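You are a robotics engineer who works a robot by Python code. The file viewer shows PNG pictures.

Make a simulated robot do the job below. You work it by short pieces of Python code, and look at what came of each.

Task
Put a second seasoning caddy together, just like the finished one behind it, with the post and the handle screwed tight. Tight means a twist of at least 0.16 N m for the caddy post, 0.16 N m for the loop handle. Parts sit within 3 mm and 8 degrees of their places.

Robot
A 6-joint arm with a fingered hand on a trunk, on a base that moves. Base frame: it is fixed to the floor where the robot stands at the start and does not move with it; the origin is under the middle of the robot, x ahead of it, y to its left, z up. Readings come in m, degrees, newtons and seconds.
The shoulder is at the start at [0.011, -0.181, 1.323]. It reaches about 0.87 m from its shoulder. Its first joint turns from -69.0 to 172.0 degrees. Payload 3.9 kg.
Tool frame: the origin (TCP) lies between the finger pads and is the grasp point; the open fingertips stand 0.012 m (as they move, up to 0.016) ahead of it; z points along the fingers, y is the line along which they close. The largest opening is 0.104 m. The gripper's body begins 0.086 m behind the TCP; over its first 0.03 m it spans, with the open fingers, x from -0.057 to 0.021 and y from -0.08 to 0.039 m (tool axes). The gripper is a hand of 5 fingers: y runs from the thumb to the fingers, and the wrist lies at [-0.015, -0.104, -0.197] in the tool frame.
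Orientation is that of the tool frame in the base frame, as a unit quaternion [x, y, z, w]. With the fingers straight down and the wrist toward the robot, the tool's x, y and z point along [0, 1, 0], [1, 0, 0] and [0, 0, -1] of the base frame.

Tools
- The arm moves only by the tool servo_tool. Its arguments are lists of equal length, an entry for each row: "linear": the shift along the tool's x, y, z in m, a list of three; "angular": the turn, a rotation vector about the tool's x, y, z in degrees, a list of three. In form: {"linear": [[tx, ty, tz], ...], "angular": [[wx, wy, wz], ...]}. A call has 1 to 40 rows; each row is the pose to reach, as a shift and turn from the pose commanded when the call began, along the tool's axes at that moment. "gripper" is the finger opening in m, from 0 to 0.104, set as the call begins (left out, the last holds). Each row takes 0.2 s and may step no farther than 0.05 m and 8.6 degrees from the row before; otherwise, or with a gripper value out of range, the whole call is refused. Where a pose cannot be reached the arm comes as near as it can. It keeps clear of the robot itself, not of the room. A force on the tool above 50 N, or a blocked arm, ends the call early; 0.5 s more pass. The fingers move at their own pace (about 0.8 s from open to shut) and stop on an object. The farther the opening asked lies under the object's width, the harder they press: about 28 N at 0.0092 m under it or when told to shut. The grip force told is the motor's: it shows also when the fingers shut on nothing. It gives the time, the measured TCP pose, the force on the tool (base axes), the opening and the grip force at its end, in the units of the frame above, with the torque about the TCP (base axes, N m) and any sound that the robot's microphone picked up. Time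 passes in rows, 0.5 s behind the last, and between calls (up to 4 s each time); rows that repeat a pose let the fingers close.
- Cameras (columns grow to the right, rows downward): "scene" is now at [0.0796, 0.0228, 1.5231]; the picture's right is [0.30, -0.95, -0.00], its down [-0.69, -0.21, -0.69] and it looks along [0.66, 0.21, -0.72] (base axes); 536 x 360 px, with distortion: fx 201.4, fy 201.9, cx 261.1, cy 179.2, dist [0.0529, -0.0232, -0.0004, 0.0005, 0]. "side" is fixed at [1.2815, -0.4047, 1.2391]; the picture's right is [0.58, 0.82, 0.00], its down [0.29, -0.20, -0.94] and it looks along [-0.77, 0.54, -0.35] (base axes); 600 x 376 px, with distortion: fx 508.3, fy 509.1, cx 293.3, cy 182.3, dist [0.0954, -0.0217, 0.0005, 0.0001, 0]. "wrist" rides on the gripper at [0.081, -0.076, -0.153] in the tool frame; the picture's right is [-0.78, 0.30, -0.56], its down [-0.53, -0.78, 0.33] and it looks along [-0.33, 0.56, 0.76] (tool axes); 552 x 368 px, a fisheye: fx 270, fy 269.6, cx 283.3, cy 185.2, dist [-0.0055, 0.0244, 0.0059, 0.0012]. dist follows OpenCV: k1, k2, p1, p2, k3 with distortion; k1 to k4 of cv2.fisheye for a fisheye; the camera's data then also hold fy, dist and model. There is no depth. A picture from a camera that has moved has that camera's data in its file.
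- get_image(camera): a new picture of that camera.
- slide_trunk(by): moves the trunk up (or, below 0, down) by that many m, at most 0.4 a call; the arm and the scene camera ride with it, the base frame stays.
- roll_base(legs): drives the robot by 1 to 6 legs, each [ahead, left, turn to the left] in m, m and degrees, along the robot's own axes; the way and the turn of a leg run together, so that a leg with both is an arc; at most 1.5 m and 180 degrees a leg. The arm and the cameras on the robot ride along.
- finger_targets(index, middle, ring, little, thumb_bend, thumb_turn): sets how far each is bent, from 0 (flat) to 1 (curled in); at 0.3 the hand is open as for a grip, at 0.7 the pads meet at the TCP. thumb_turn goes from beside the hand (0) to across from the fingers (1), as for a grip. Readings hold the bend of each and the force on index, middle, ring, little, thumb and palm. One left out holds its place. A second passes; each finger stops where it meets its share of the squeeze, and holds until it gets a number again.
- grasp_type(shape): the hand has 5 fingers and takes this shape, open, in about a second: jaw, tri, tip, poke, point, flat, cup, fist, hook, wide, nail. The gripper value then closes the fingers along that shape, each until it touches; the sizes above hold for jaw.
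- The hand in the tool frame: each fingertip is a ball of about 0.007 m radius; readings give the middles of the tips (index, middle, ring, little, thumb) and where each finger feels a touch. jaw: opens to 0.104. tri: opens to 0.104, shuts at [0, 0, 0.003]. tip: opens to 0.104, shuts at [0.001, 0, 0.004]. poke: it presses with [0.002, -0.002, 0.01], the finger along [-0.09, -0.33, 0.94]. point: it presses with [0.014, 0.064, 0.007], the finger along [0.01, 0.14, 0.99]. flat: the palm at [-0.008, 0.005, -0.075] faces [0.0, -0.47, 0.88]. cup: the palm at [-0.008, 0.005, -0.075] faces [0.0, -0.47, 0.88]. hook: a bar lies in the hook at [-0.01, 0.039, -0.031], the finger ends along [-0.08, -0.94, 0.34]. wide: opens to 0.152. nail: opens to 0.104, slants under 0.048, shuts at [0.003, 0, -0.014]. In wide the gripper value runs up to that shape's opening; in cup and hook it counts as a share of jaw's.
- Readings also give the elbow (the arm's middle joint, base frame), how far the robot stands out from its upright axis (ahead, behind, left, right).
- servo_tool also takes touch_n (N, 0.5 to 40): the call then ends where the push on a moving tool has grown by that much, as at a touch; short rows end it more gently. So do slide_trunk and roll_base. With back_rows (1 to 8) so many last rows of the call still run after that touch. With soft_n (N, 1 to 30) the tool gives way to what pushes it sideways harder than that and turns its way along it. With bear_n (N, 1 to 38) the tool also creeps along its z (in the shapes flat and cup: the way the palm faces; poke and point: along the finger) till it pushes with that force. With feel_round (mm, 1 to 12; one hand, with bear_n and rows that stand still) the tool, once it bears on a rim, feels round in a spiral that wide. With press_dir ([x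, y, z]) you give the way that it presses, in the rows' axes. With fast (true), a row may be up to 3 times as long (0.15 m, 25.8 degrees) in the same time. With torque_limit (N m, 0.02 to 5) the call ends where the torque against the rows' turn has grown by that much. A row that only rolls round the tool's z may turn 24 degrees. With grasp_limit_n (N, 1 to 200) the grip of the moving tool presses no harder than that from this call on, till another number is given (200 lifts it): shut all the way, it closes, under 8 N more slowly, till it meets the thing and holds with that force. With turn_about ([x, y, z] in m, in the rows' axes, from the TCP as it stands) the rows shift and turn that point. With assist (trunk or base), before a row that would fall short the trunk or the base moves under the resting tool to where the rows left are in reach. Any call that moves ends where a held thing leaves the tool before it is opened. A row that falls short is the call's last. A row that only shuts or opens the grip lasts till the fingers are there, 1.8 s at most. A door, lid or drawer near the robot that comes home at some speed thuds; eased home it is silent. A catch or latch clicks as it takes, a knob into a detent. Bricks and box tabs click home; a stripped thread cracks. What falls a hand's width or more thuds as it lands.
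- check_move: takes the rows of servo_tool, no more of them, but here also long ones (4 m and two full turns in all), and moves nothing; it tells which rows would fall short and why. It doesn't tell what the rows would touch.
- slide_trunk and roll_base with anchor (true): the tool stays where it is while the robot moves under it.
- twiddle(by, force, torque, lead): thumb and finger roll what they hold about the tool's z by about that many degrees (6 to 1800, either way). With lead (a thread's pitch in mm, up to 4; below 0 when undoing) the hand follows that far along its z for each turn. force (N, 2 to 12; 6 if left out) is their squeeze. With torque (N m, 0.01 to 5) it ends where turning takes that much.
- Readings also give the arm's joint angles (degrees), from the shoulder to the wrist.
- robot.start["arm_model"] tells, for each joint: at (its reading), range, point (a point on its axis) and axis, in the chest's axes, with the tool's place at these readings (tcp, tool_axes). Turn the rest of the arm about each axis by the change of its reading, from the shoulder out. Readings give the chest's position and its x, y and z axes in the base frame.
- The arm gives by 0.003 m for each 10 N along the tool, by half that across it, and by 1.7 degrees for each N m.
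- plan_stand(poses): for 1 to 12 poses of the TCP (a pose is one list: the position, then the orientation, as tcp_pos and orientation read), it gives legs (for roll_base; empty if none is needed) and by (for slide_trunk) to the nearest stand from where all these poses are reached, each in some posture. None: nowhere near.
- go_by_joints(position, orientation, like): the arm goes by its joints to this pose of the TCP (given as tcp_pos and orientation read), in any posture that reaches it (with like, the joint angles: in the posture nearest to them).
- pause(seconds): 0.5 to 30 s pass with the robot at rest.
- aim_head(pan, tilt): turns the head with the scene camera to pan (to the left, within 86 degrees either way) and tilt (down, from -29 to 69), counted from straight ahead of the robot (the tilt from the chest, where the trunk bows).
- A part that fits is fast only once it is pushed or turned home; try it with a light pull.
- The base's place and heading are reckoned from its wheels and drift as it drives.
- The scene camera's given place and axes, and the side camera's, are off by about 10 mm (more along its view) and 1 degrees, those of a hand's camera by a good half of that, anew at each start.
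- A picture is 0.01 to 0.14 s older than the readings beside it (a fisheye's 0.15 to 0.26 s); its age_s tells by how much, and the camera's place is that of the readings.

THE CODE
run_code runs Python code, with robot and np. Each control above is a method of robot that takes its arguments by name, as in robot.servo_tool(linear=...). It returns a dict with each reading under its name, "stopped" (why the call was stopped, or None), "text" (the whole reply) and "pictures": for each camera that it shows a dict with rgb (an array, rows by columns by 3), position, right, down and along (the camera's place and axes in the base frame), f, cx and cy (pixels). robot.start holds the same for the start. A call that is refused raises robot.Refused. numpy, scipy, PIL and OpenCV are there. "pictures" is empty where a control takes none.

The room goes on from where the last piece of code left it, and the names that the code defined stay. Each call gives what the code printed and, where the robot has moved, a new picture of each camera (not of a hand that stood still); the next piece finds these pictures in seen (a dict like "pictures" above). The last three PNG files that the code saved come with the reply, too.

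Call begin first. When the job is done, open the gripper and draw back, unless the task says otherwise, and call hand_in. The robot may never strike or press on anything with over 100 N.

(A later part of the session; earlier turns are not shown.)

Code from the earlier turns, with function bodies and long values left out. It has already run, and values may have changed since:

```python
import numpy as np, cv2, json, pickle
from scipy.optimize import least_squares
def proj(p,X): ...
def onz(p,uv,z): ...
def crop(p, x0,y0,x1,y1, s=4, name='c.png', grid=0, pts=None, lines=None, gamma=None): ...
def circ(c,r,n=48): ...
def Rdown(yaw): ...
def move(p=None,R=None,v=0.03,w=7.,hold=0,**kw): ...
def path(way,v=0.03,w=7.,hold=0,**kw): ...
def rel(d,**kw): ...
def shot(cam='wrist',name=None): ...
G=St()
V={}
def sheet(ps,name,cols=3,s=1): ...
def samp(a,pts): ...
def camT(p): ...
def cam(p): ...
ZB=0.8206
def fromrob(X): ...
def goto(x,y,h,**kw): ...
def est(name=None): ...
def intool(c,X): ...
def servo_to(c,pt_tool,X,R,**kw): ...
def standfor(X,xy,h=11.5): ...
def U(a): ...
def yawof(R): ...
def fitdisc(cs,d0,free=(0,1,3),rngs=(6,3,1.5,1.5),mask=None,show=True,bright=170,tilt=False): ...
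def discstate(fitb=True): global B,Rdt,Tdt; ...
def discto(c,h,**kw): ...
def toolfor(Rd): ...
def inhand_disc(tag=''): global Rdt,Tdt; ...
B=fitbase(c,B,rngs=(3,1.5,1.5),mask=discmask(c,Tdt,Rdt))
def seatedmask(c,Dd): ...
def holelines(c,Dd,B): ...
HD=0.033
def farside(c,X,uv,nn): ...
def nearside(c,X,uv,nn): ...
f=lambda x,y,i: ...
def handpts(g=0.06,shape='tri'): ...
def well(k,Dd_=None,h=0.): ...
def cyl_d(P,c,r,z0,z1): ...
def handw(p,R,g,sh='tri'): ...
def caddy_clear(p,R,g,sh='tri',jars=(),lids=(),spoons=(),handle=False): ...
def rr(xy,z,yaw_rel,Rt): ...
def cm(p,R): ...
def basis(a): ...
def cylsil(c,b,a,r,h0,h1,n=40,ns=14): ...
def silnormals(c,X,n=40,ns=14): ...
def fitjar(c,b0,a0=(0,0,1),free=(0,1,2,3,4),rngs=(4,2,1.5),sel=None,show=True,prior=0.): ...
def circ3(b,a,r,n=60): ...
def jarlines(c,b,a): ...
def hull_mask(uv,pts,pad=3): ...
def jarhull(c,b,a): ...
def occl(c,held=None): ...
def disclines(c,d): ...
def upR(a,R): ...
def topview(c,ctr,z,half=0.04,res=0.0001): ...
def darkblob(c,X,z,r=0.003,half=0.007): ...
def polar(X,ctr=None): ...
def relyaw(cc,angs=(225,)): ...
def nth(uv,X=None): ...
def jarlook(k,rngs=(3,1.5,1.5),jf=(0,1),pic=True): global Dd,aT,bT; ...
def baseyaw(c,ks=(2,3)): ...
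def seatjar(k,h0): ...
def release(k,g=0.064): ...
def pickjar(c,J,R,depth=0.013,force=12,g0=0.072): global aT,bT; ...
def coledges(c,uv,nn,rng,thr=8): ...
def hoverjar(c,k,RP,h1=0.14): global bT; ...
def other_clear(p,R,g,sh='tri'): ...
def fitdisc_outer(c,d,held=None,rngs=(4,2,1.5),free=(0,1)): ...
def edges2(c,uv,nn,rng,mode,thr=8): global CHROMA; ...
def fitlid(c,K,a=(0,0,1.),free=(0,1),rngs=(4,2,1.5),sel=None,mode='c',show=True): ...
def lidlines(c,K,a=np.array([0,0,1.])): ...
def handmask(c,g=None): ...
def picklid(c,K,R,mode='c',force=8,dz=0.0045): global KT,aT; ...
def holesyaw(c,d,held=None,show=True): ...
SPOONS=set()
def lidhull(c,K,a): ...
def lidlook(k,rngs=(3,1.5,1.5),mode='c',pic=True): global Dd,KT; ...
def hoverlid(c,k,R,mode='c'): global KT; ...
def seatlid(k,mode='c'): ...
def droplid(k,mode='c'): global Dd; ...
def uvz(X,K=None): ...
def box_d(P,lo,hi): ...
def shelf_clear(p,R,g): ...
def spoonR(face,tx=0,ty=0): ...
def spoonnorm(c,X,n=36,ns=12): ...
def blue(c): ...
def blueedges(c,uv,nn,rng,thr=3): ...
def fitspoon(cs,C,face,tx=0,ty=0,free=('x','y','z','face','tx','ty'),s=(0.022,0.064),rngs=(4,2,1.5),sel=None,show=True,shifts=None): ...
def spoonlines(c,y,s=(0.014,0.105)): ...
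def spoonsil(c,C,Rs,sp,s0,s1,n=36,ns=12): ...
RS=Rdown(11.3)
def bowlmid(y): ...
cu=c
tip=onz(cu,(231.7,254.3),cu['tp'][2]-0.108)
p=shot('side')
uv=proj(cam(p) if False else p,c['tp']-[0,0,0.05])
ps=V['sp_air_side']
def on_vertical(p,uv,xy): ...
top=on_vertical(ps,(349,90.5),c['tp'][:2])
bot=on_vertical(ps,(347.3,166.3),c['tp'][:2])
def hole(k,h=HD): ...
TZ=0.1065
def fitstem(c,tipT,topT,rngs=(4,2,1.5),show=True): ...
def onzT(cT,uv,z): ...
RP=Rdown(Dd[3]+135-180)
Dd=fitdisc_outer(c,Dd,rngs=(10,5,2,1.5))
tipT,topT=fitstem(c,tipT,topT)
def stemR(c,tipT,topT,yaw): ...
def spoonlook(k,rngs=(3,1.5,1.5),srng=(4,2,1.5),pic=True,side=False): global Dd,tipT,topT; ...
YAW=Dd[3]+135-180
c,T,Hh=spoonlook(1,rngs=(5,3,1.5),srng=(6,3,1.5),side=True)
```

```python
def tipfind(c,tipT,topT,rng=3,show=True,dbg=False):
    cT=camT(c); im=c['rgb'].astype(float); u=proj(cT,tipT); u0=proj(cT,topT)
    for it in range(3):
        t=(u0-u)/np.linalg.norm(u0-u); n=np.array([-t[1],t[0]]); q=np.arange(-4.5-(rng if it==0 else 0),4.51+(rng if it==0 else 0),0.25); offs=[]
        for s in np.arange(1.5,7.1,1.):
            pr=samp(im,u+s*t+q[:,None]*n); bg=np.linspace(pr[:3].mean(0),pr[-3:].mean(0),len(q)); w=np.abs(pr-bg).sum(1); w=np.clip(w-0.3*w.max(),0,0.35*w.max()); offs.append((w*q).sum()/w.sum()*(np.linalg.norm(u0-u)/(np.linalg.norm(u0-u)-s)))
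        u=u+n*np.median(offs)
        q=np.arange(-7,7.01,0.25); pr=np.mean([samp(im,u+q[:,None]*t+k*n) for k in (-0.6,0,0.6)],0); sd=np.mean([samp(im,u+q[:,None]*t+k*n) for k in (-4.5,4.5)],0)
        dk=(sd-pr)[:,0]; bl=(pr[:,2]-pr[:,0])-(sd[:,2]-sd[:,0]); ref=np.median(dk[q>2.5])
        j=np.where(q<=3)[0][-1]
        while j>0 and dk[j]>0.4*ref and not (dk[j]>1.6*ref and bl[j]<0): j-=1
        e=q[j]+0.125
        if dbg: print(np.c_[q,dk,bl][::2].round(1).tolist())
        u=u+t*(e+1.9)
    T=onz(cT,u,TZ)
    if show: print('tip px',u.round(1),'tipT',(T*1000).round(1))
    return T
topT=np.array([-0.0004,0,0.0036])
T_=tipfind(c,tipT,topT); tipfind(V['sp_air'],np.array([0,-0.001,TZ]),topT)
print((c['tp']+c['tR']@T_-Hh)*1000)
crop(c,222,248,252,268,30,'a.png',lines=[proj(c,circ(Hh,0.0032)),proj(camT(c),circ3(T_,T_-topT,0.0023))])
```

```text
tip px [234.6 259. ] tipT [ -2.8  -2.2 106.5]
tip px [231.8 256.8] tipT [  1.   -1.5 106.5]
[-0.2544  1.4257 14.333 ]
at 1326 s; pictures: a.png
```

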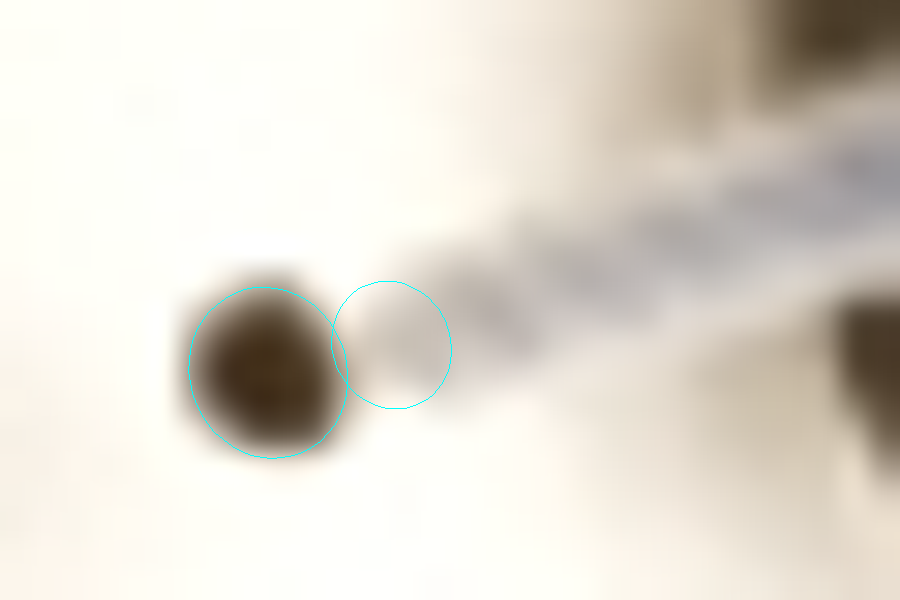

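```python
TZ=0.1085
def spoonlook(k,rngs=(3,1.5,1.5),pic=True,side=False,find=True):
    global Dd,tipT
    c=est(); cT=camT(c); sh_=np.r_[proj(cT,circ3(topT,tipT-topT,0.004)),proj(cT,circ3(tipT,tipT-topT,0.004))]
    Dd=fitdisc(c,Dd,free=(0,1),rngs=rngs,mask=occl(c,sh_),bright=120,show=False); B[:2]=Dd[:2]
    if find: tipT=tipfind(c,tipT,topT)
    T=c['tp']+c['tR']@tipT; ax=c['tR']@(tipT-topT); Hh=hole(k)
    print('tip - hole mm',((T-Hh)*1000).round(1),'tilt deg',np.degrees(ax[:2]/-ax[2]).round(2))
    if pic:
        crop(c,212,232,282,280,13,'a.png',lines=[proj(c,circ(Hh,0.0032)),proj(c,circ3(T,ax,0.0023))])
    if side:
        p=shot('side'); uv=proj(p,Hh); crop(p,int(uv[0]-25),int(uv[1]-40),int(uv[0]+25),int(uv[1]+25),12,'c.png',grid=10)
    return c,T,Hh
tipT=tipfind(c,T_*[1,1,0]+[0,0,TZ],topT)
R1=stemR(c,tipT,topT,YAW)
r=servo_to(c,tipT,hole(1,HD+0.011),R1,v=0.003,hold=4)
c,T,Hh=spoonlook(1)
R1=stemR(c,tipT,topT,YAW)
r=servo_to(c,tipT,hole(1,HD+0.004),R1,v=0.002,hold=3)
c4=est(); crop(c4,212,232,282,280,13,'b.png')
r=rel([0,0,-0.012],v=0.0015,touch_n=1.5,hold=2)
c,T,Hh=spoonlook(1,find=False,side=True)
```

```text
tip px [234.6 259. ] tipT [ -3.6  -1.6 108.5]
tip px [234.5 256.3] tipT [ -2.3   1.1 108.5]
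tip - hole mm [ 3.2 -0.3 11.8] tilt deg [ 1.71 -0.34]
!! err 0.0070 0.2
 t1331 p [ 0.4767 -0.0047  0.9587] yaw-33.4 F [-0.1, 0.2, -0.2] w 0.0 ff [2.9, 1.6, 0.0, 0.1, 3.5, 0.1] STOP:stopped in row 7: the force on the tool changed by as much a 
tip - hole mm [ 1.   0.4 -3.1] tilt deg [0.24 0.26]
at 1331 s; pictures: scene, wrist, side, b.png, a.png, c.png
```

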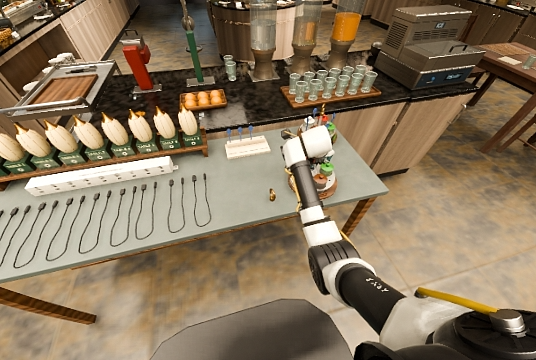

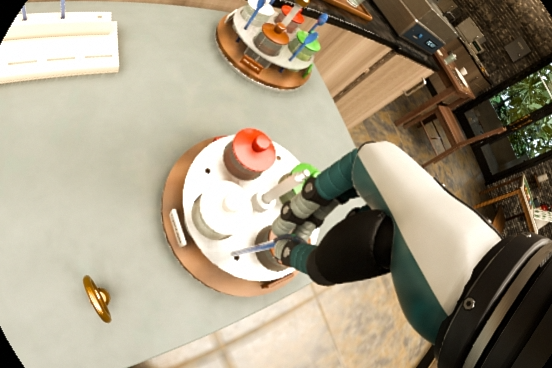

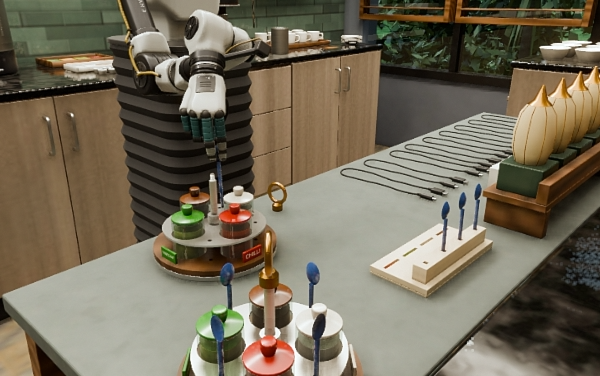

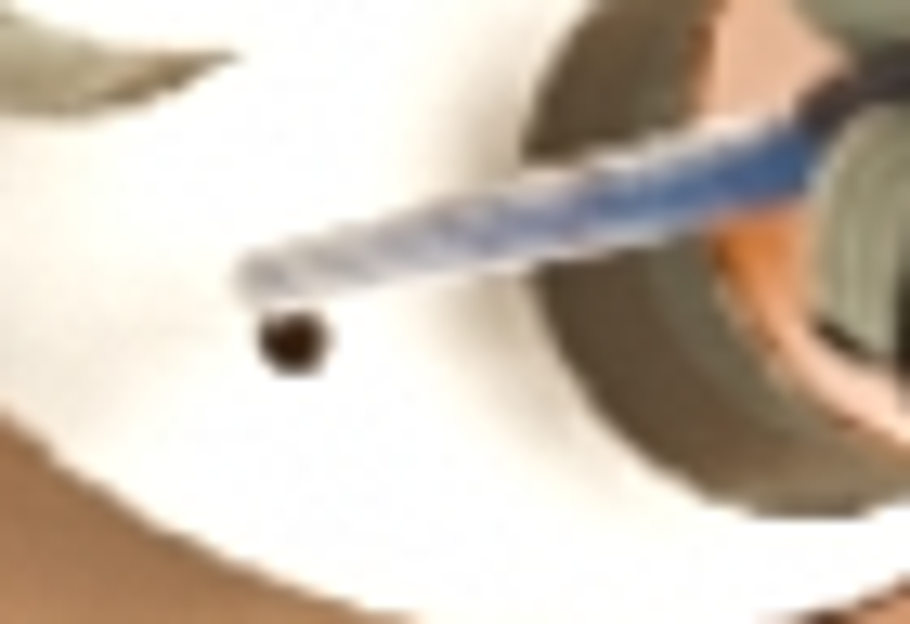

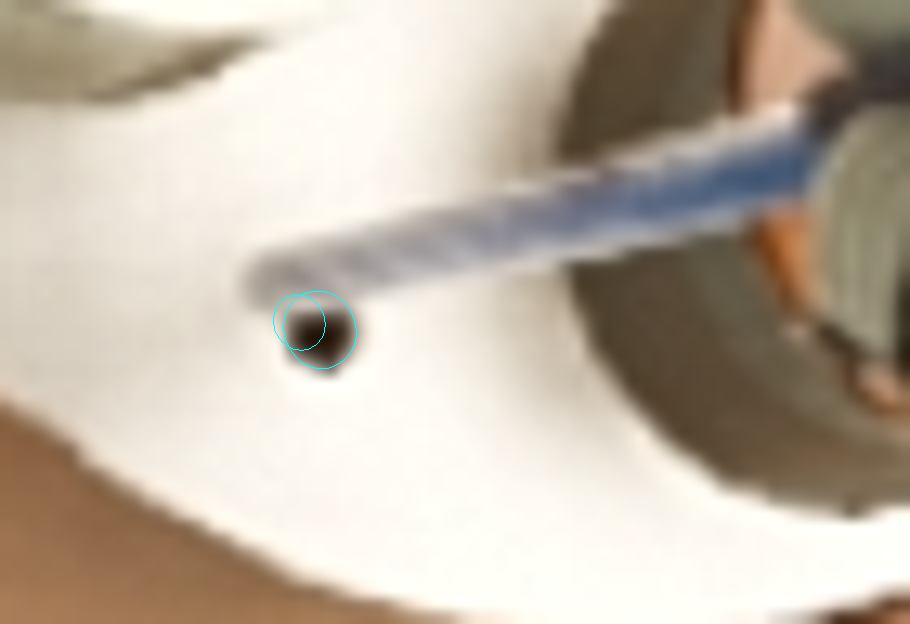

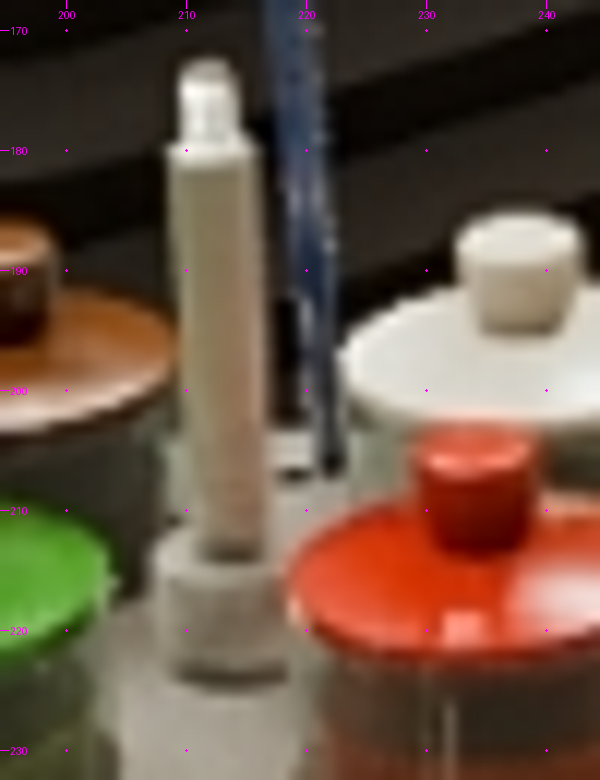

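```python
print(G.last['fingertips'])
r=rel([0,0,0.014],v=0.003,hold=2)
r=move(gripper=0.0,hold=4,grasp_limit_n=8); print(r['fingertips'])
c=est(); tipT=tipfind(c,onz(camT(c),(232.5,253.3),TZ),topT); ims=[c['rgb'][225:280,215:315]]
for i in range(5):
    r=move(hold=2,quiet=True); c=est(); tipT=tipfind(c,tipT,topT); print('   ',r['clock'],r['finger forces'],r['bend']); ims.append(c['rgb'][225:280,215:315])
sheet(ims,'a.png',2,5)
```

```text
[[0.0089, 0.0051, 0.0037], [-0.0087, 0.0067, 0.0035], [-0.0254, -0.0056, -0.0615], [-0.0368, -0.0069, -0.066], [-0.0003, -0.0094, 0.0023]]
 t1332 p [ 0.4769 -0.0046  0.972 ] yaw-33.4 F [1.1, -0.9, 0.3] w 0.0 ff [2.6, 1.7, 0.0, 0.0, 3.2, 0.0]   | mean force: [-0.25, 0.13, 0.17]
 t1334 p [ 0.4768 -0.0046  0.9718] yaw-33.4 F [-0.6, -0.2, -0.1] w 0.0 ff [3.0, 3.0, 0.1, 0.0, 6.3, 0.0]   | mean force: [0.04, 0.07, -0.23]
[[0.0095, 0.0055, 0.0041], [-0.0087, 0.0067, 0.0035], [-0.025, -0.0039, -0.0647], [-0.0369, -0.0045, -0.0715], [0.001, -0.0078, 0.0029]]
tip px [235.2 253.3] tipT [ -1.7   4.4 108.5]
tip px [234.2 256.2] tipT [ -1.9   1.  108.5]
    1334.6 [3.8, 3.7, 0.0, 0.0, 7.0, 0.1] [0.7, 0.7, 1.0, 1.0, 0.69, 1.0]
tip px [234.2 256.2] tipT [ -2.    1.  108.5]
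    1335.3 [3.7, 3.8, 0.0, 0.0, 7.0, 0.1] [0.7, 0.7, 1.0, 1.0, 0.69, 1.0]
tip px [234.3 256.2] tipT [ -2.    1.1 108.5]
    1336.0 [3.7, 3.8, 0.1, 0.0, 7.0, 0.0] [0.7, 0.7, 1.0, 1.0, 0.69, 1.0]
tip px [235.4 255.3] tipT [ -2.8   2.5 108.5]
    1336.7 [4.2, 3.1, 0.0, 0.0, 7.7, 0.0] [0.7, 0.7, 1.0, 1.0, 0.69, 1.0]
tip px [235.2 255. ] tipT [ -2.4   2.7 108.5]
    1337.4 [4.2, 3.2, 0.1, 0.1, 7.8, 0.0] [0.7, 0.7, 1.0, 1.0, 0.69, 1.0]
at 1337 s; pictures: scene, wrist, side, a.png
```

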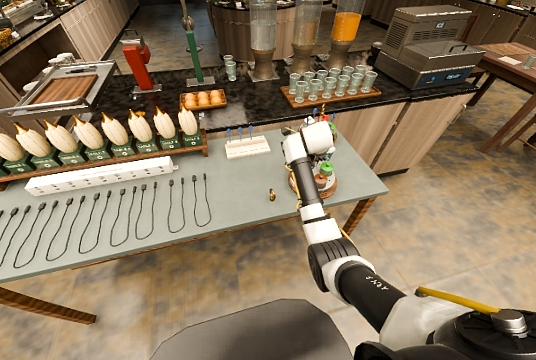

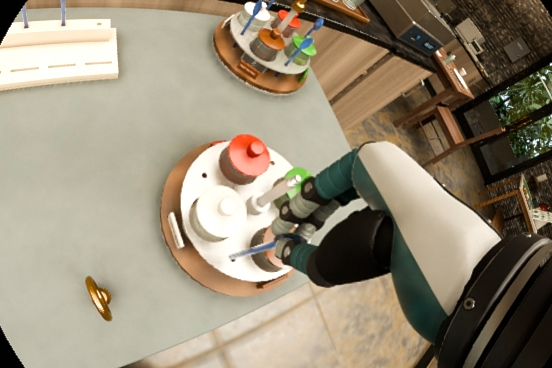

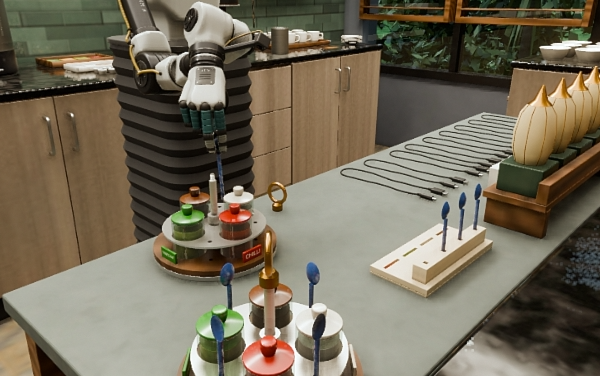

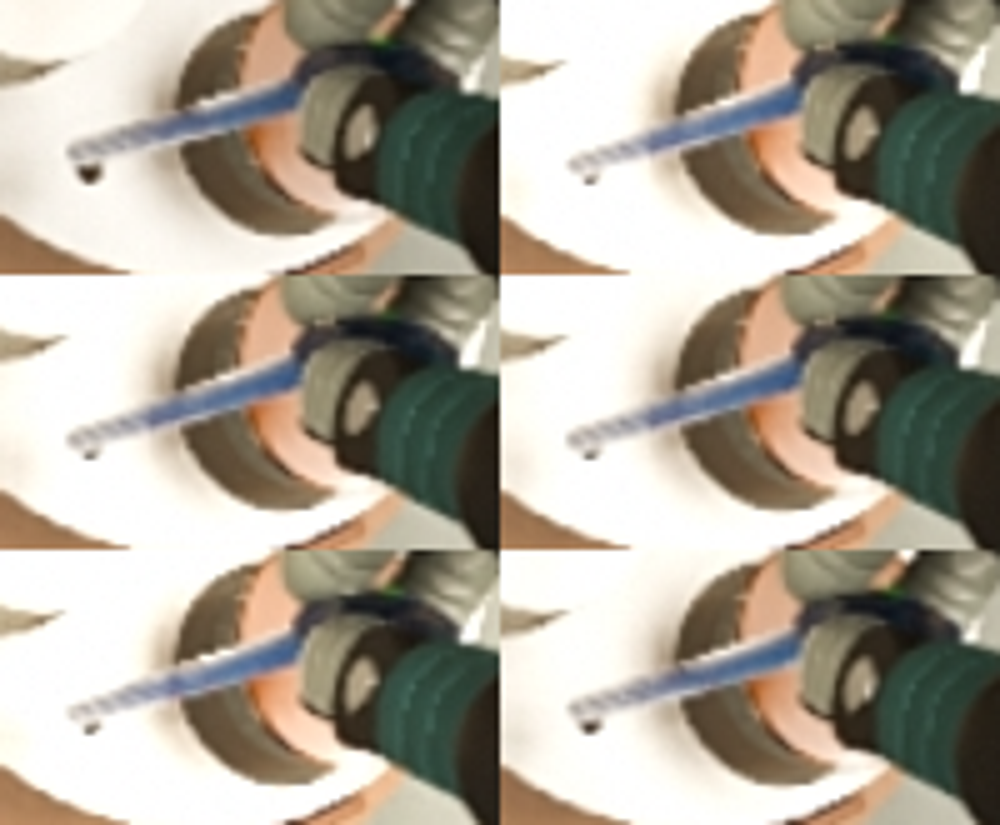

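```python
from scipy.special import erf
def tipfind2(c,tipT,Hh=None,search=5,show=True,dbg=None):
    cT=camT(c); u=proj(cT,tipT); u0=proj(cT,topT); im=c['rgb'].astype(float)
    t=(u0-u)/np.linalg.norm(u0-u); ctr=np.round(u+1.0*t).astype(int); R_=search+5
    yy,xx=np.mgrid[ctr[1]-R_:ctr[1]+R_+1,ctr[0]-R_:ctr[0]+R_+1]; P=np.c_[xx.ravel(),yy.ravel()].astype(float); I=im[yy.ravel(),xx.ravel()]
    keep=np.linalg.norm(P-ctr,axis=1)<=R_+0.5; P,I=P[keep],I[keep]
    if Hh is not None:
        h=proj(c,Hh); A=np.c_[proj(c,Hh+[0.0031,0,0])-h,proj(c,Hh+[0,0.0031,0])-h]; Ai=np.linalg.inv(A); hr=np.sqrt(abs(np.linalg.det(A)))
    w0=0.0022*270/np.linalg.norm(tipT-cT['position']); st=lambda d:0.5*(1-erf(d/(0.75*np.sqrt(2))))
    def model(x):
        uu=x[:2]; tt=(u0-uu)/np.linalg.norm(u0-uu); q=P-uu; s=q@tt; d=np.linalg.norm(q-np.clip(s,0,None)[:,None]*tt,axis=1)-w0*(1+0.012*np.clip(s,0,None)); a=st(d)
        ah=st((np.linalg.norm((P-h-x[2:4])@Ai.T,axis=1)-1)*hr) if Hh is not None else 0*a
        bg=(1-a)*(1-ah); Q=(P-ctr)/10
        M=np.c_[a,a*np.clip(s,0,None)/10,(1-a)*ah,bg,bg*Q[:,0],bg*Q[:,1]]
        reg=np.diag([0,0.5,0.15,0,0.5,0.5]); tgt=np.zeros((6,3)); tgt[2]=0.15*np.array([80,60,40])
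        co=np.linalg.lstsq(np.r_[M,reg],np.r_[I,tgt],rcond=None)[0]; return M@co,co
    f=lambda x:np.r_[(model(x)[0]-I).ravel(),x[2:4]*40]
    best=None
    g=np.arange(-search,search+0.1,1.25); sc=[]
    for dx in g:
        for dy in g:
            x=np.r_[u+[dx,dy],0,0]; m,co=model(x); sc.append((np.log1p(((m-I)/12)**2).sum()+(1e3 if co[0].mean()>co[3].mean()-12 else 0),x))
    sc.sort(key=lambda z:z[0])
    for _,x in sc[:3]:
        r_=least_squares(f,x,loss='cauchy',f_scale=12,diff_step=None,x_scale=1.0,max_nfev=25)
        if best is None or r_.cost<best.cost: best=r_
    x=best.x; T=onz(cT,x[:2],TZ); m,co=model(x)
    if show: print('tip px',x[:2].round(1),'hole shift',x[2:4].round(1),'tipT',(T*1000).round(1),'rms %.1f'%np.sqrt(np.mean((m-I)**2)),'stem',co[0].round(),'bg',co[3].round())
    return T,x
ims=[]
for cc,Hh_ in ((c4,hole(1)),(c,hole(1))):
    d=fitdisc(cc,Dd,free=(0,1),rngs=(2,1.5),mask=occl(cc),bright=120,show=False); Hh_=Hh_+np.r_[d[:2]-Dd[:2],0]
    T_,x=tipfind2(cc,np.array([0,0.002,TZ]),Hh_)
    crop(cc,218,242,253,268,20,'ab'[len(ims)]+'.png',lines=[proj(cc,circ(Hh_,0.0031))+x[2:4],proj(camT(cc),circ3(T_,T_-topT,0.0022))]); ims.append(0)
```

```text
tip px [231.5 253. ] hole shift [-0.   0.2] tipT [  2.2   2.8 108.5] rms 10.9 stem [196. 185. 173.] bg [257. 256. 252.]
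tip px [230.1 256.4] hole shift [0.2 0.4] tipT [  2.2  -1.4 108.5] rms 11.6 stem [210. 202. 192.] bg [255. 253. 247.]
at 1337 s; pictures: a.png, b.png
```

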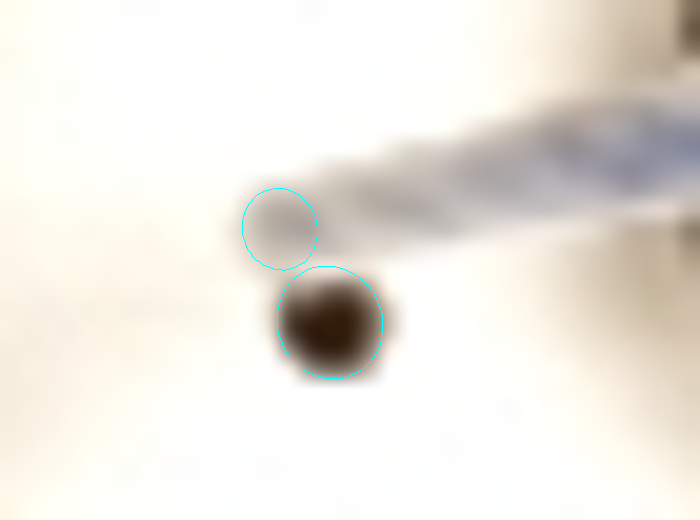

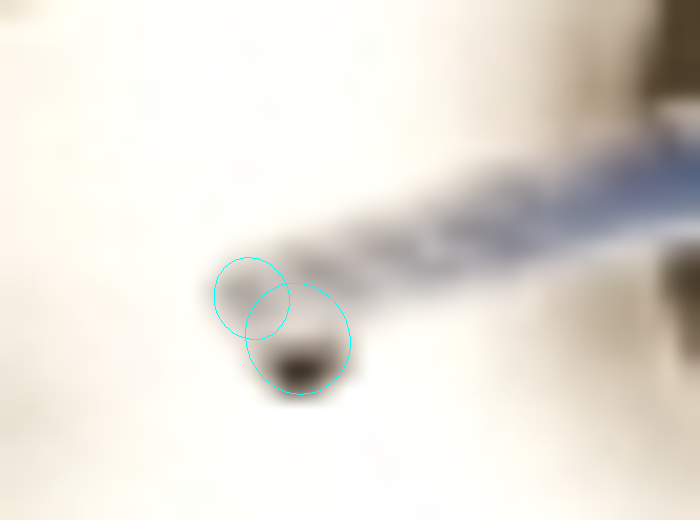

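```python
def spoonlook(k,rngs=(2,1.5),pic=True,side=False,find=True,search=5):
    global Dd,tipT
    c=est(); cT=camT(c); sh_=np.r_[proj(cT,circ3(topT,tipT-topT,0.004)),proj(cT,circ3(tipT,tipT-topT,0.004))]
    Dd=fitdisc(c,Dd,free=(0,1),rngs=rngs,mask=occl(c,sh_),bright=120,show=False); B[:2]=Dd[:2]; Hh=hole(k)
    if find:
        tipT,x=tipfind2(c,tipT,Hh,search,show=False); Hh=onz(c,proj(c,Hh)+0.7*x[2:4],Hh[2])
    T=c['tp']+c['tR']@tipT; ax=c['tR']@(tipT-topT)
    print('t%.1f'%G.last['clock'],'tipT',(tipT[:2]*1000).round(1),'tip - hole mm',((T-Hh)*1000).round(1),'tilt deg',np.degrees(ax[:2]/-ax[2]).round(2))
    if pic: crop(c,212,232,282,280,13,'a.png',lines=[proj(c,circ(Hh,0.0032)),proj(c,circ3(T,ax,0.0023))])
    if side:
        p=shot('side'); uv=proj(p,Hh); crop(p,int(uv[0]-25),int(uv[1]-40),int(uv[0]+25),int(uv[1]+25),12,'c.png',grid=10)
    return c,T,Hh
def enter(k,yaw,hov=0.004,depth=0.006,tol=0.0008,n=8):
    for i in range(n):
        c,T,Hh=spoonlook(k,pic=False); e=T-Hh; ax=c['tR']@(tipT-topT); tilt=np.degrees(np.hypot(*ax[:2])/-ax[2])
        if np.hypot(*e[:2])<tol and abs(e[2]-hov)<0.0025 and tilt<2.0:
            crop(c,212,232,282,280,13,'b.png',lines=[proj(c,circ(Hh,0.0032)),proj(c,circ3(T,ax,0.0023))])
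            r=rel([-0.5*e[0],-0.5*e[1],-e[2]-depth],v=0.002,touch_n=1.5,hold=2); return r
        R1=stemR(c,tipT,topT,yaw) if tilt>1.2 else c['tR']
        servo_to(c,tipT,Hh+[0,0,hov],R1,v=0.003,hold=2)
    print('not converged'); return None
tipT=T_.copy()
c,T,Hh=spoonlook(1,side=True)
r=enter(1,YAW)
p=shot('side'); c,T,Hh=spoonlook(1,find=False)
```

```text
t1337.4 tipT [ 1.8 -1.1] tip - hole mm [1.6 5.6 9.7] tilt deg [0.49 2.8 ]
t1337.4 tipT [ 0.5 -0. ] tip - hole mm [1.7 3.9 9.7] tilt deg [0.6  1.91]
t1338.3 tipT [-1.5  1.9] tip - hole mm [ 0.1 -2.3  4.3] tilt deg [ 0.11 -1.6 ]
t1339.0 tipT [ 2.2 -1.5] tip - hole mm [-0.9  4.7  3.7] tilt deg [-0.21  2.65]
t1339.8 tipT [ 2.2 -1.4] tip - hole mm [-0.8  0.9  5.2] tilt deg [-0.37  0.08]
t1340.5 tipT [ 1.5 -0.6] tip - hole mm [ 0.5 -0.9  4.1] tilt deg [-0.23 -0.45]
t1341.4 tipT [ 1.  -0.3] tip - hole mm [-0.1 -0.8  3.6] tilt deg [-0.26 -0.66]
t1342.1 tipT [ 1.  -1.2] tip - hole mm [-0.7  0.   3.6] tilt deg [-0.71 -0.44]
 t1344 p [ 0.4771 -0.0051  0.957 ] yaw-33.0 F [0.6, -0.6, 1.1] w 0.0003 ff [5.1, 4.6, 0.0, 0.0, 7.9, 0.0]   | mean force: [0.16, -0.43, 0.09]
t1343.7 tipT [ 1.  -1.2] tip - hole mm [-0.7 -0.3 -5.2] tilt deg [-0.71 -0.45]
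at 1344 s; pictures: scene, wrist, side, c.png, b.png, a.png
```

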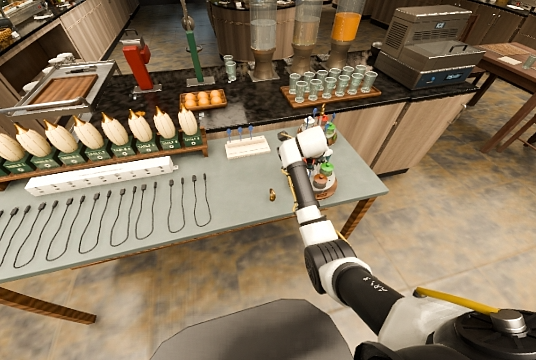

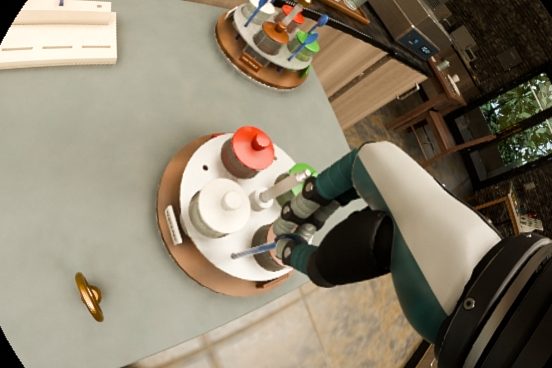

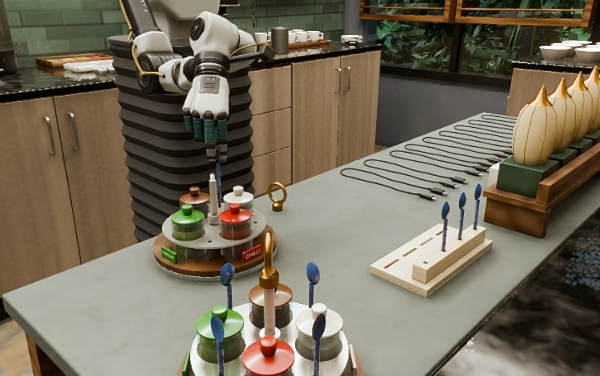

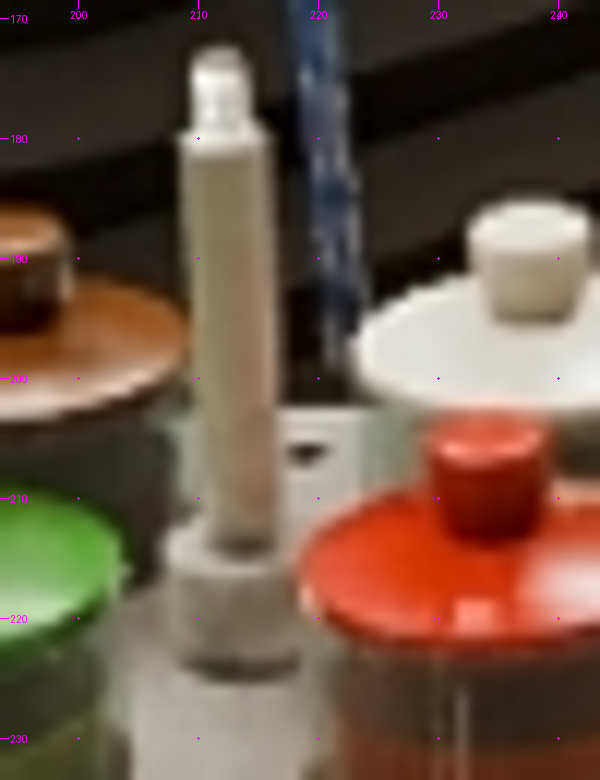

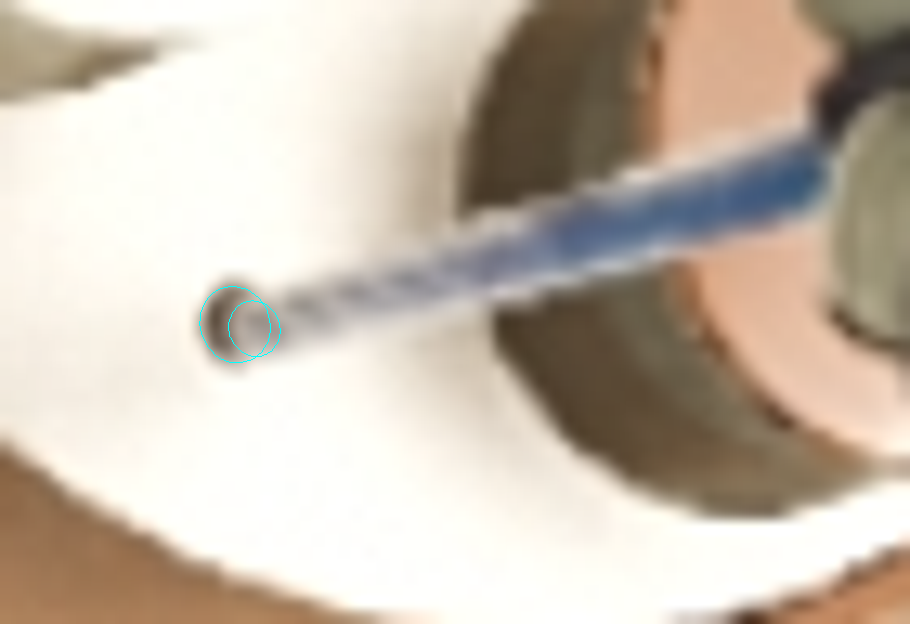

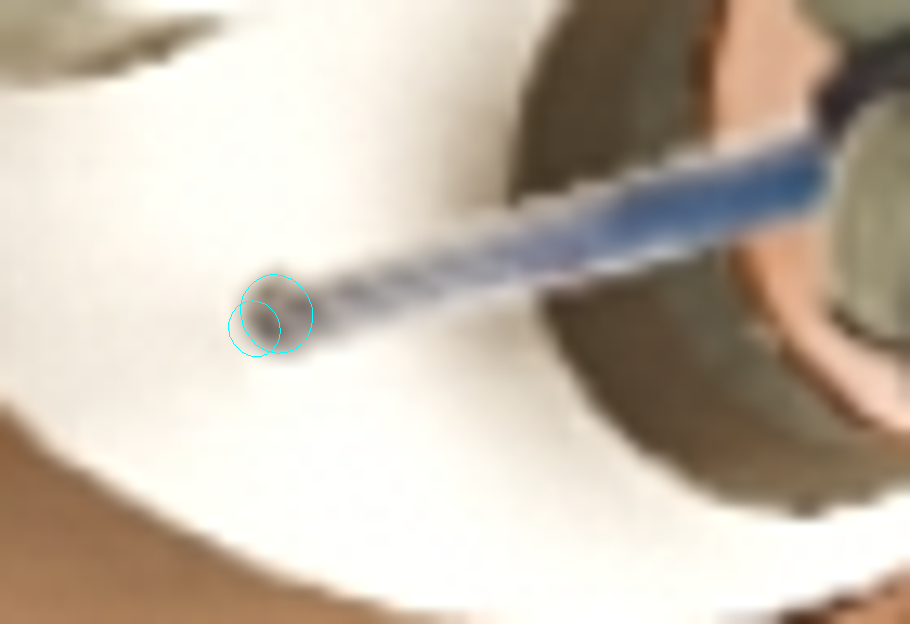

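```python
r=rel([0,0,-0.010],v=0.0015,touch_n=1.5,hold=2)
c,T,Hh=spoonlook(1,find=False,side=True)
print('TCP-line at disc vs hole',((c['tp']+c['tR']@topT-Hh)*1000).round(1))
crop(c,250,215,320,270,13,'b.png')
```

```text
t1346 p [ 0.4767 -0.0043  0.9473] yaw-32.9 F [-0.4, -0.6, -1.2] w 0.0004 ff [4.9, 4.9, 0.0, 0.1, 7.9, 0.0]   | mean force: [0.27, 0.09, -0.25]
t1345.7 tipT [ 1.  -1.2] tip - hole mm [  0.1  -1.  -15.3] tilt deg [-0.72 -0.44]
TCP-line at disc vs hole [ 1.4 -0.2 89.6]
at 1346 s; pictures: scene, wrist, side, a.png, c.png, b.png
```

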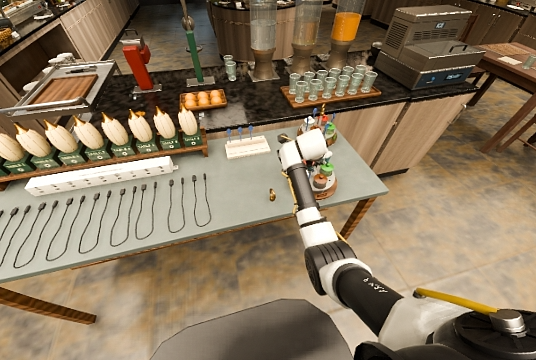

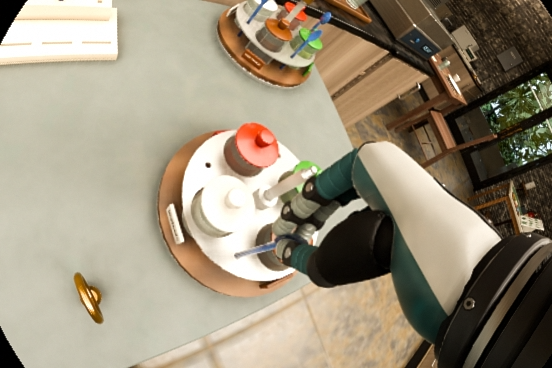

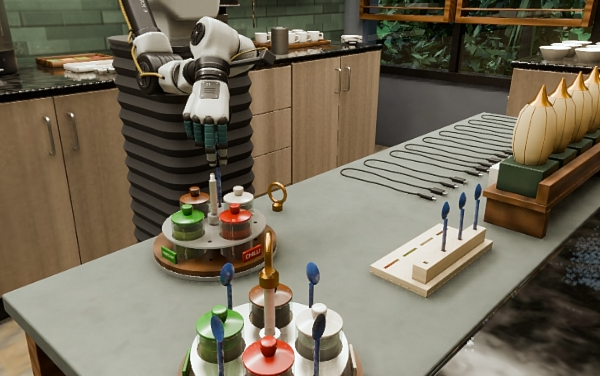

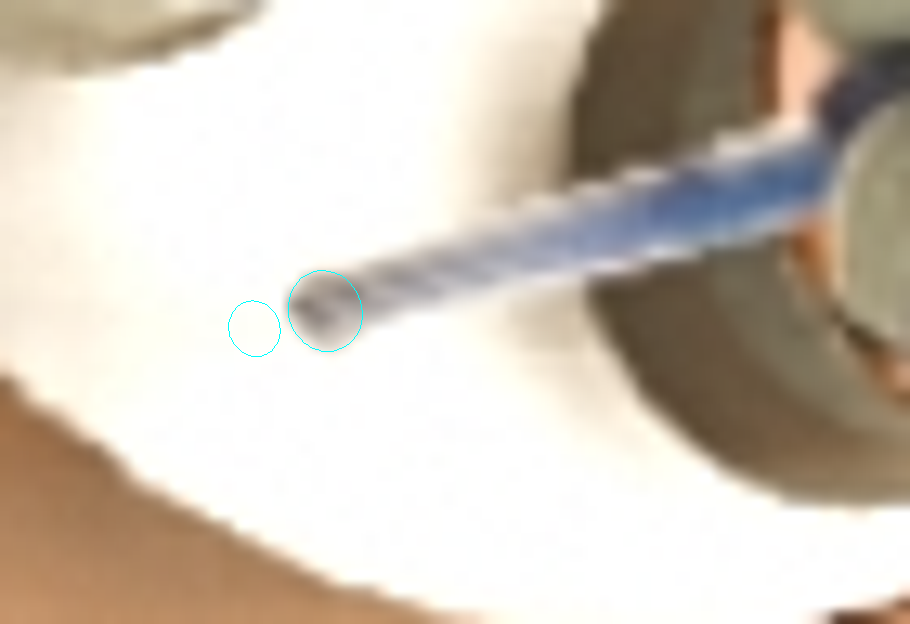

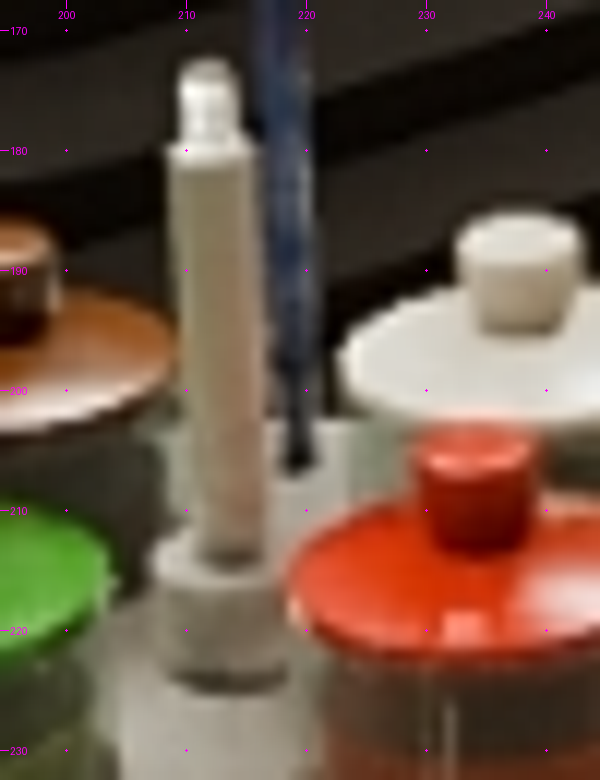

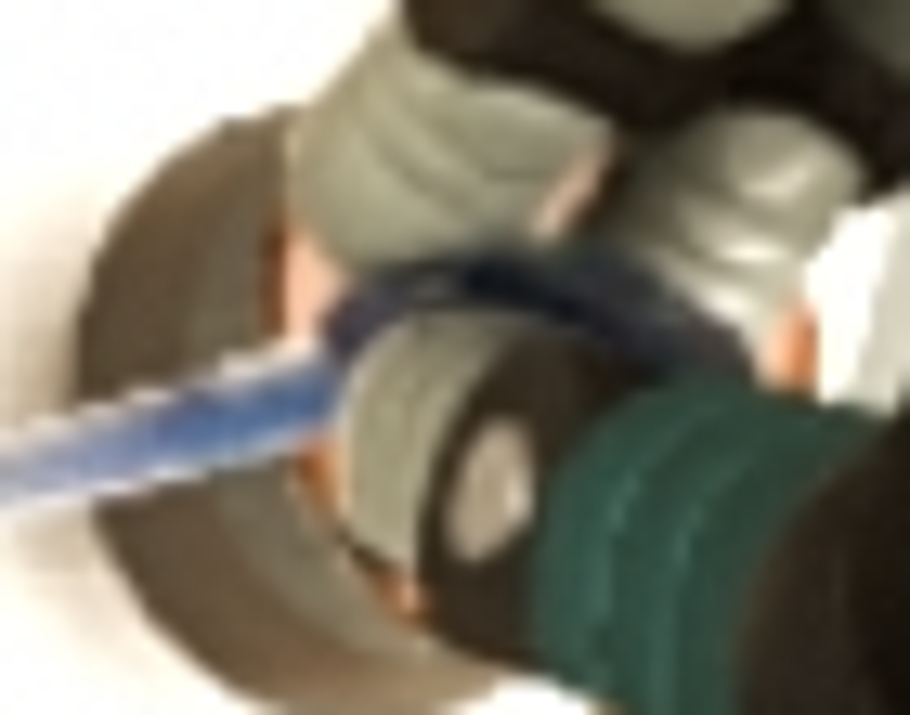

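```python
e=c['tp']+c['tR']@topT-Hh
rel([-e[0],-e[1],-0.005],v=0.002,hold=2,quiet=True)
c,T,Hh=spoonlook(1,find=False,pic=False); e=c['tp']+c['tR']@topT-Hh; print((e*1000).round(1))
r=rel([-0.6*e[0],-0.6*e[1],-0.006],v=0.002,touch_n=1.5,hold=0,quiet=True)
r=rel([0,0,-0.023],v=0.001,touch_n=1.5,hold=1); r=move(hold=3)
c,T,Hh=spoonlook(1,find=False,side=True); print('pinch rel hole',((c['tp']+c['tR']@topT-Hh)*1000).round(1),'tip h',(T[2]-ZB)*1000)
crop(c,250,215,320,270,13,'b.png')
```

```text
t1346.8 tipT [ 1.  -1.2] tip - hole mm [ -1.8   0.  -20.8] tilt deg [-0.64 -0.43]
[-0.7  0.8 84.1]
!! err 0.0055 0.6
 t1353 p [ 0.4775 -0.0056  0.9181] yaw-32.9 F [0.5, 0.2, -0.5] w 0.0001 ff [5.2, 4.9, 0.0, 0.0, 7.7, 0.1] STOP:stopped in row 20: the force on the tool changed by as much  
 t1354 p [ 0.4761 -0.0037  0.9171] yaw-33.0 F [-0.2, -0.1, 0.1] w 0.0001 ff [5.3, 4.6, 0.1, 0.0, 7.9, 0.0]   | mean force: [-0.09, 0.14, 0.03]
t1353.6 tipT [ 1.  -1.2] tip - hole mm [ -1.6  -0.4 -45.4] tilt deg [-0.77 -0.4 ]
pinch rel hole [-0.2  0.3 59.5] tip h -12.369516672735447
at 1354 s; pictures: scene, wrist, side, a.png, c.png, b.png
```

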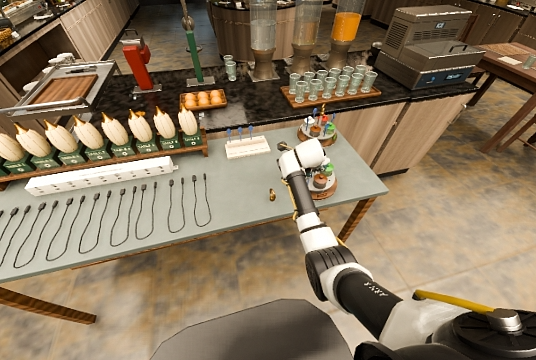

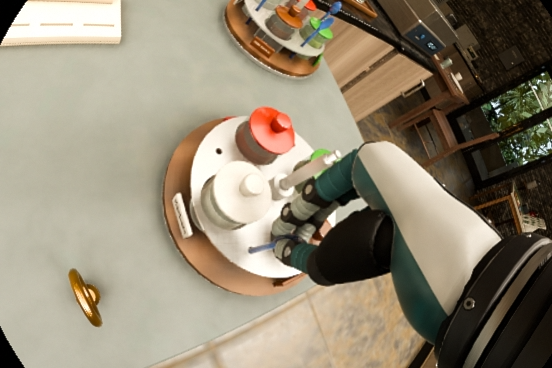

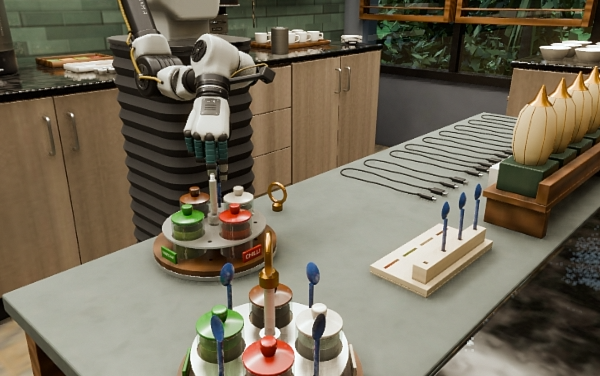

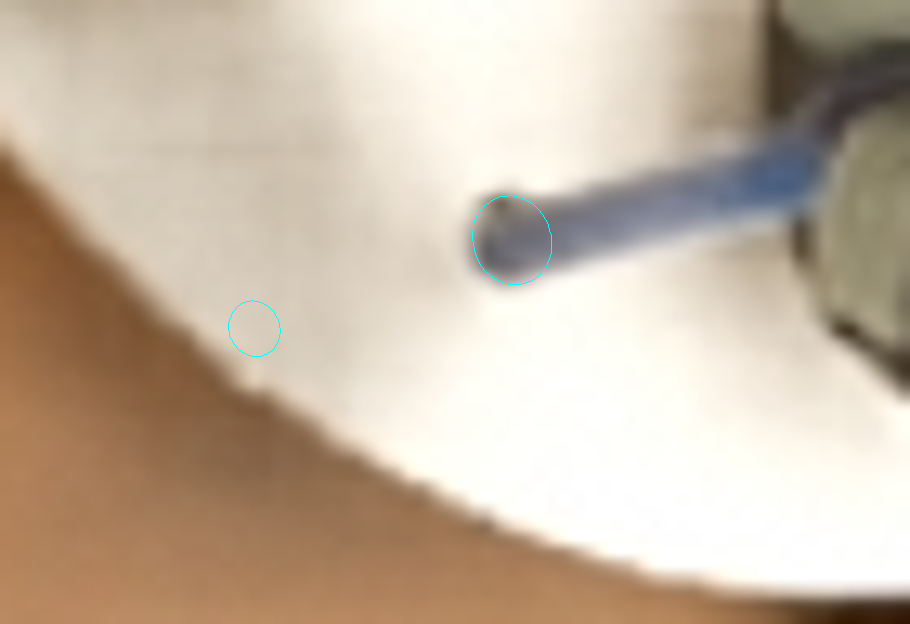

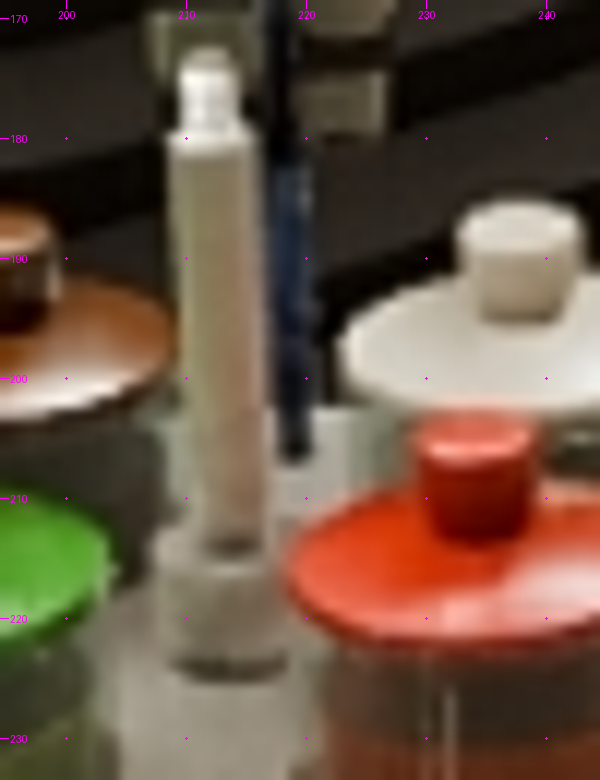

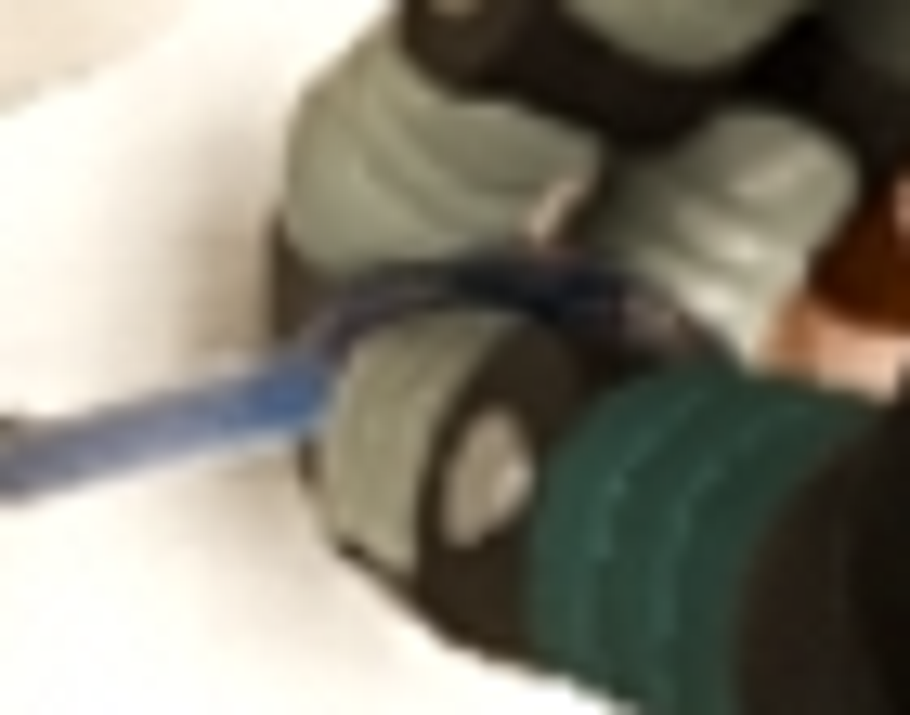

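```python
def letgo(k):
    r=move(gripper=0.006,hold=5,quiet=True)
    r=move(gripper=0.022,hold=4,quiet=True)
    r=rel([0,0,0.03],v=0.004,touch_n=2,quiet=True); assert r['stopped'] is None
    r=move(hold=4); SPOONS.add(k)
def measurespoon(c,k,face=None,free=('x','y','face','tx','ty'),h=0.0955,name='a.png'):
    face=Dd[3]+45+90*k if face is None else face
    y=fitspoon(c,hole(k,h),face,free=free,s=(0.02,0.058),sel=handmask(c),rngs=(3,2,1.5))
    print('  spoon',k,'bowl offset mm',(y[:3]-hole(k,0)*1000).round(1),'face err %.1f'%(((y[3]-(Dd[3]+45+90*k))+180)%360-180))
    if name:
        uv=proj(c,hole(k,0.075)).astype(int); crop(c,uv[0]-35,uv[1]-30,uv[0]+35,uv[1]+30,12,name,lines=spoonlines(c,y,(0.014,0.063)))
    return y
letgo(1)
c=est(); Dd=fitdisc_outer(c,Dd); y=measurespoon(c,1)
y=measurespoon(c,1,free=('x','y','z','face'),name=None)
p=shot('side'); crop(p,150,150,290,260,7,'c.png')
```

```text
t1360 p [ 0.4768 -0.0063  0.9468] yaw-33.0 F [0.4, -0.1, 0.2] w 0.0206 ff [0.1, 0.0, 0.0, 0.0, 0.0, 0.1]   | mean force: [0.08, -0.19, 0.16]
disc [ 0.5347 -0.045   0.8531 11.6     0.0561  0.0275  0.0901] n 49 med 0.17 inl 46
spoon {'x': 475.67, 'y': -4.65, 'face': 143.89, 'tx': 0.55, 'ty': 1.44} n 36 med 0.25 inl 30
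  spoon 1 bowl offset mm [-0.   1.5 95.5] face err -2.7
spoon {'x': 475.74, 'y': -7.05, 'z': 912.69, 'face': 142.95} n 36 med 0.21 inl 28
  spoon 1 bowl offset mm [ 0.1 -0.9 92.1] face err -3.6
at 1360 s; pictures: scene, wrist, side, a.png, c.png
```

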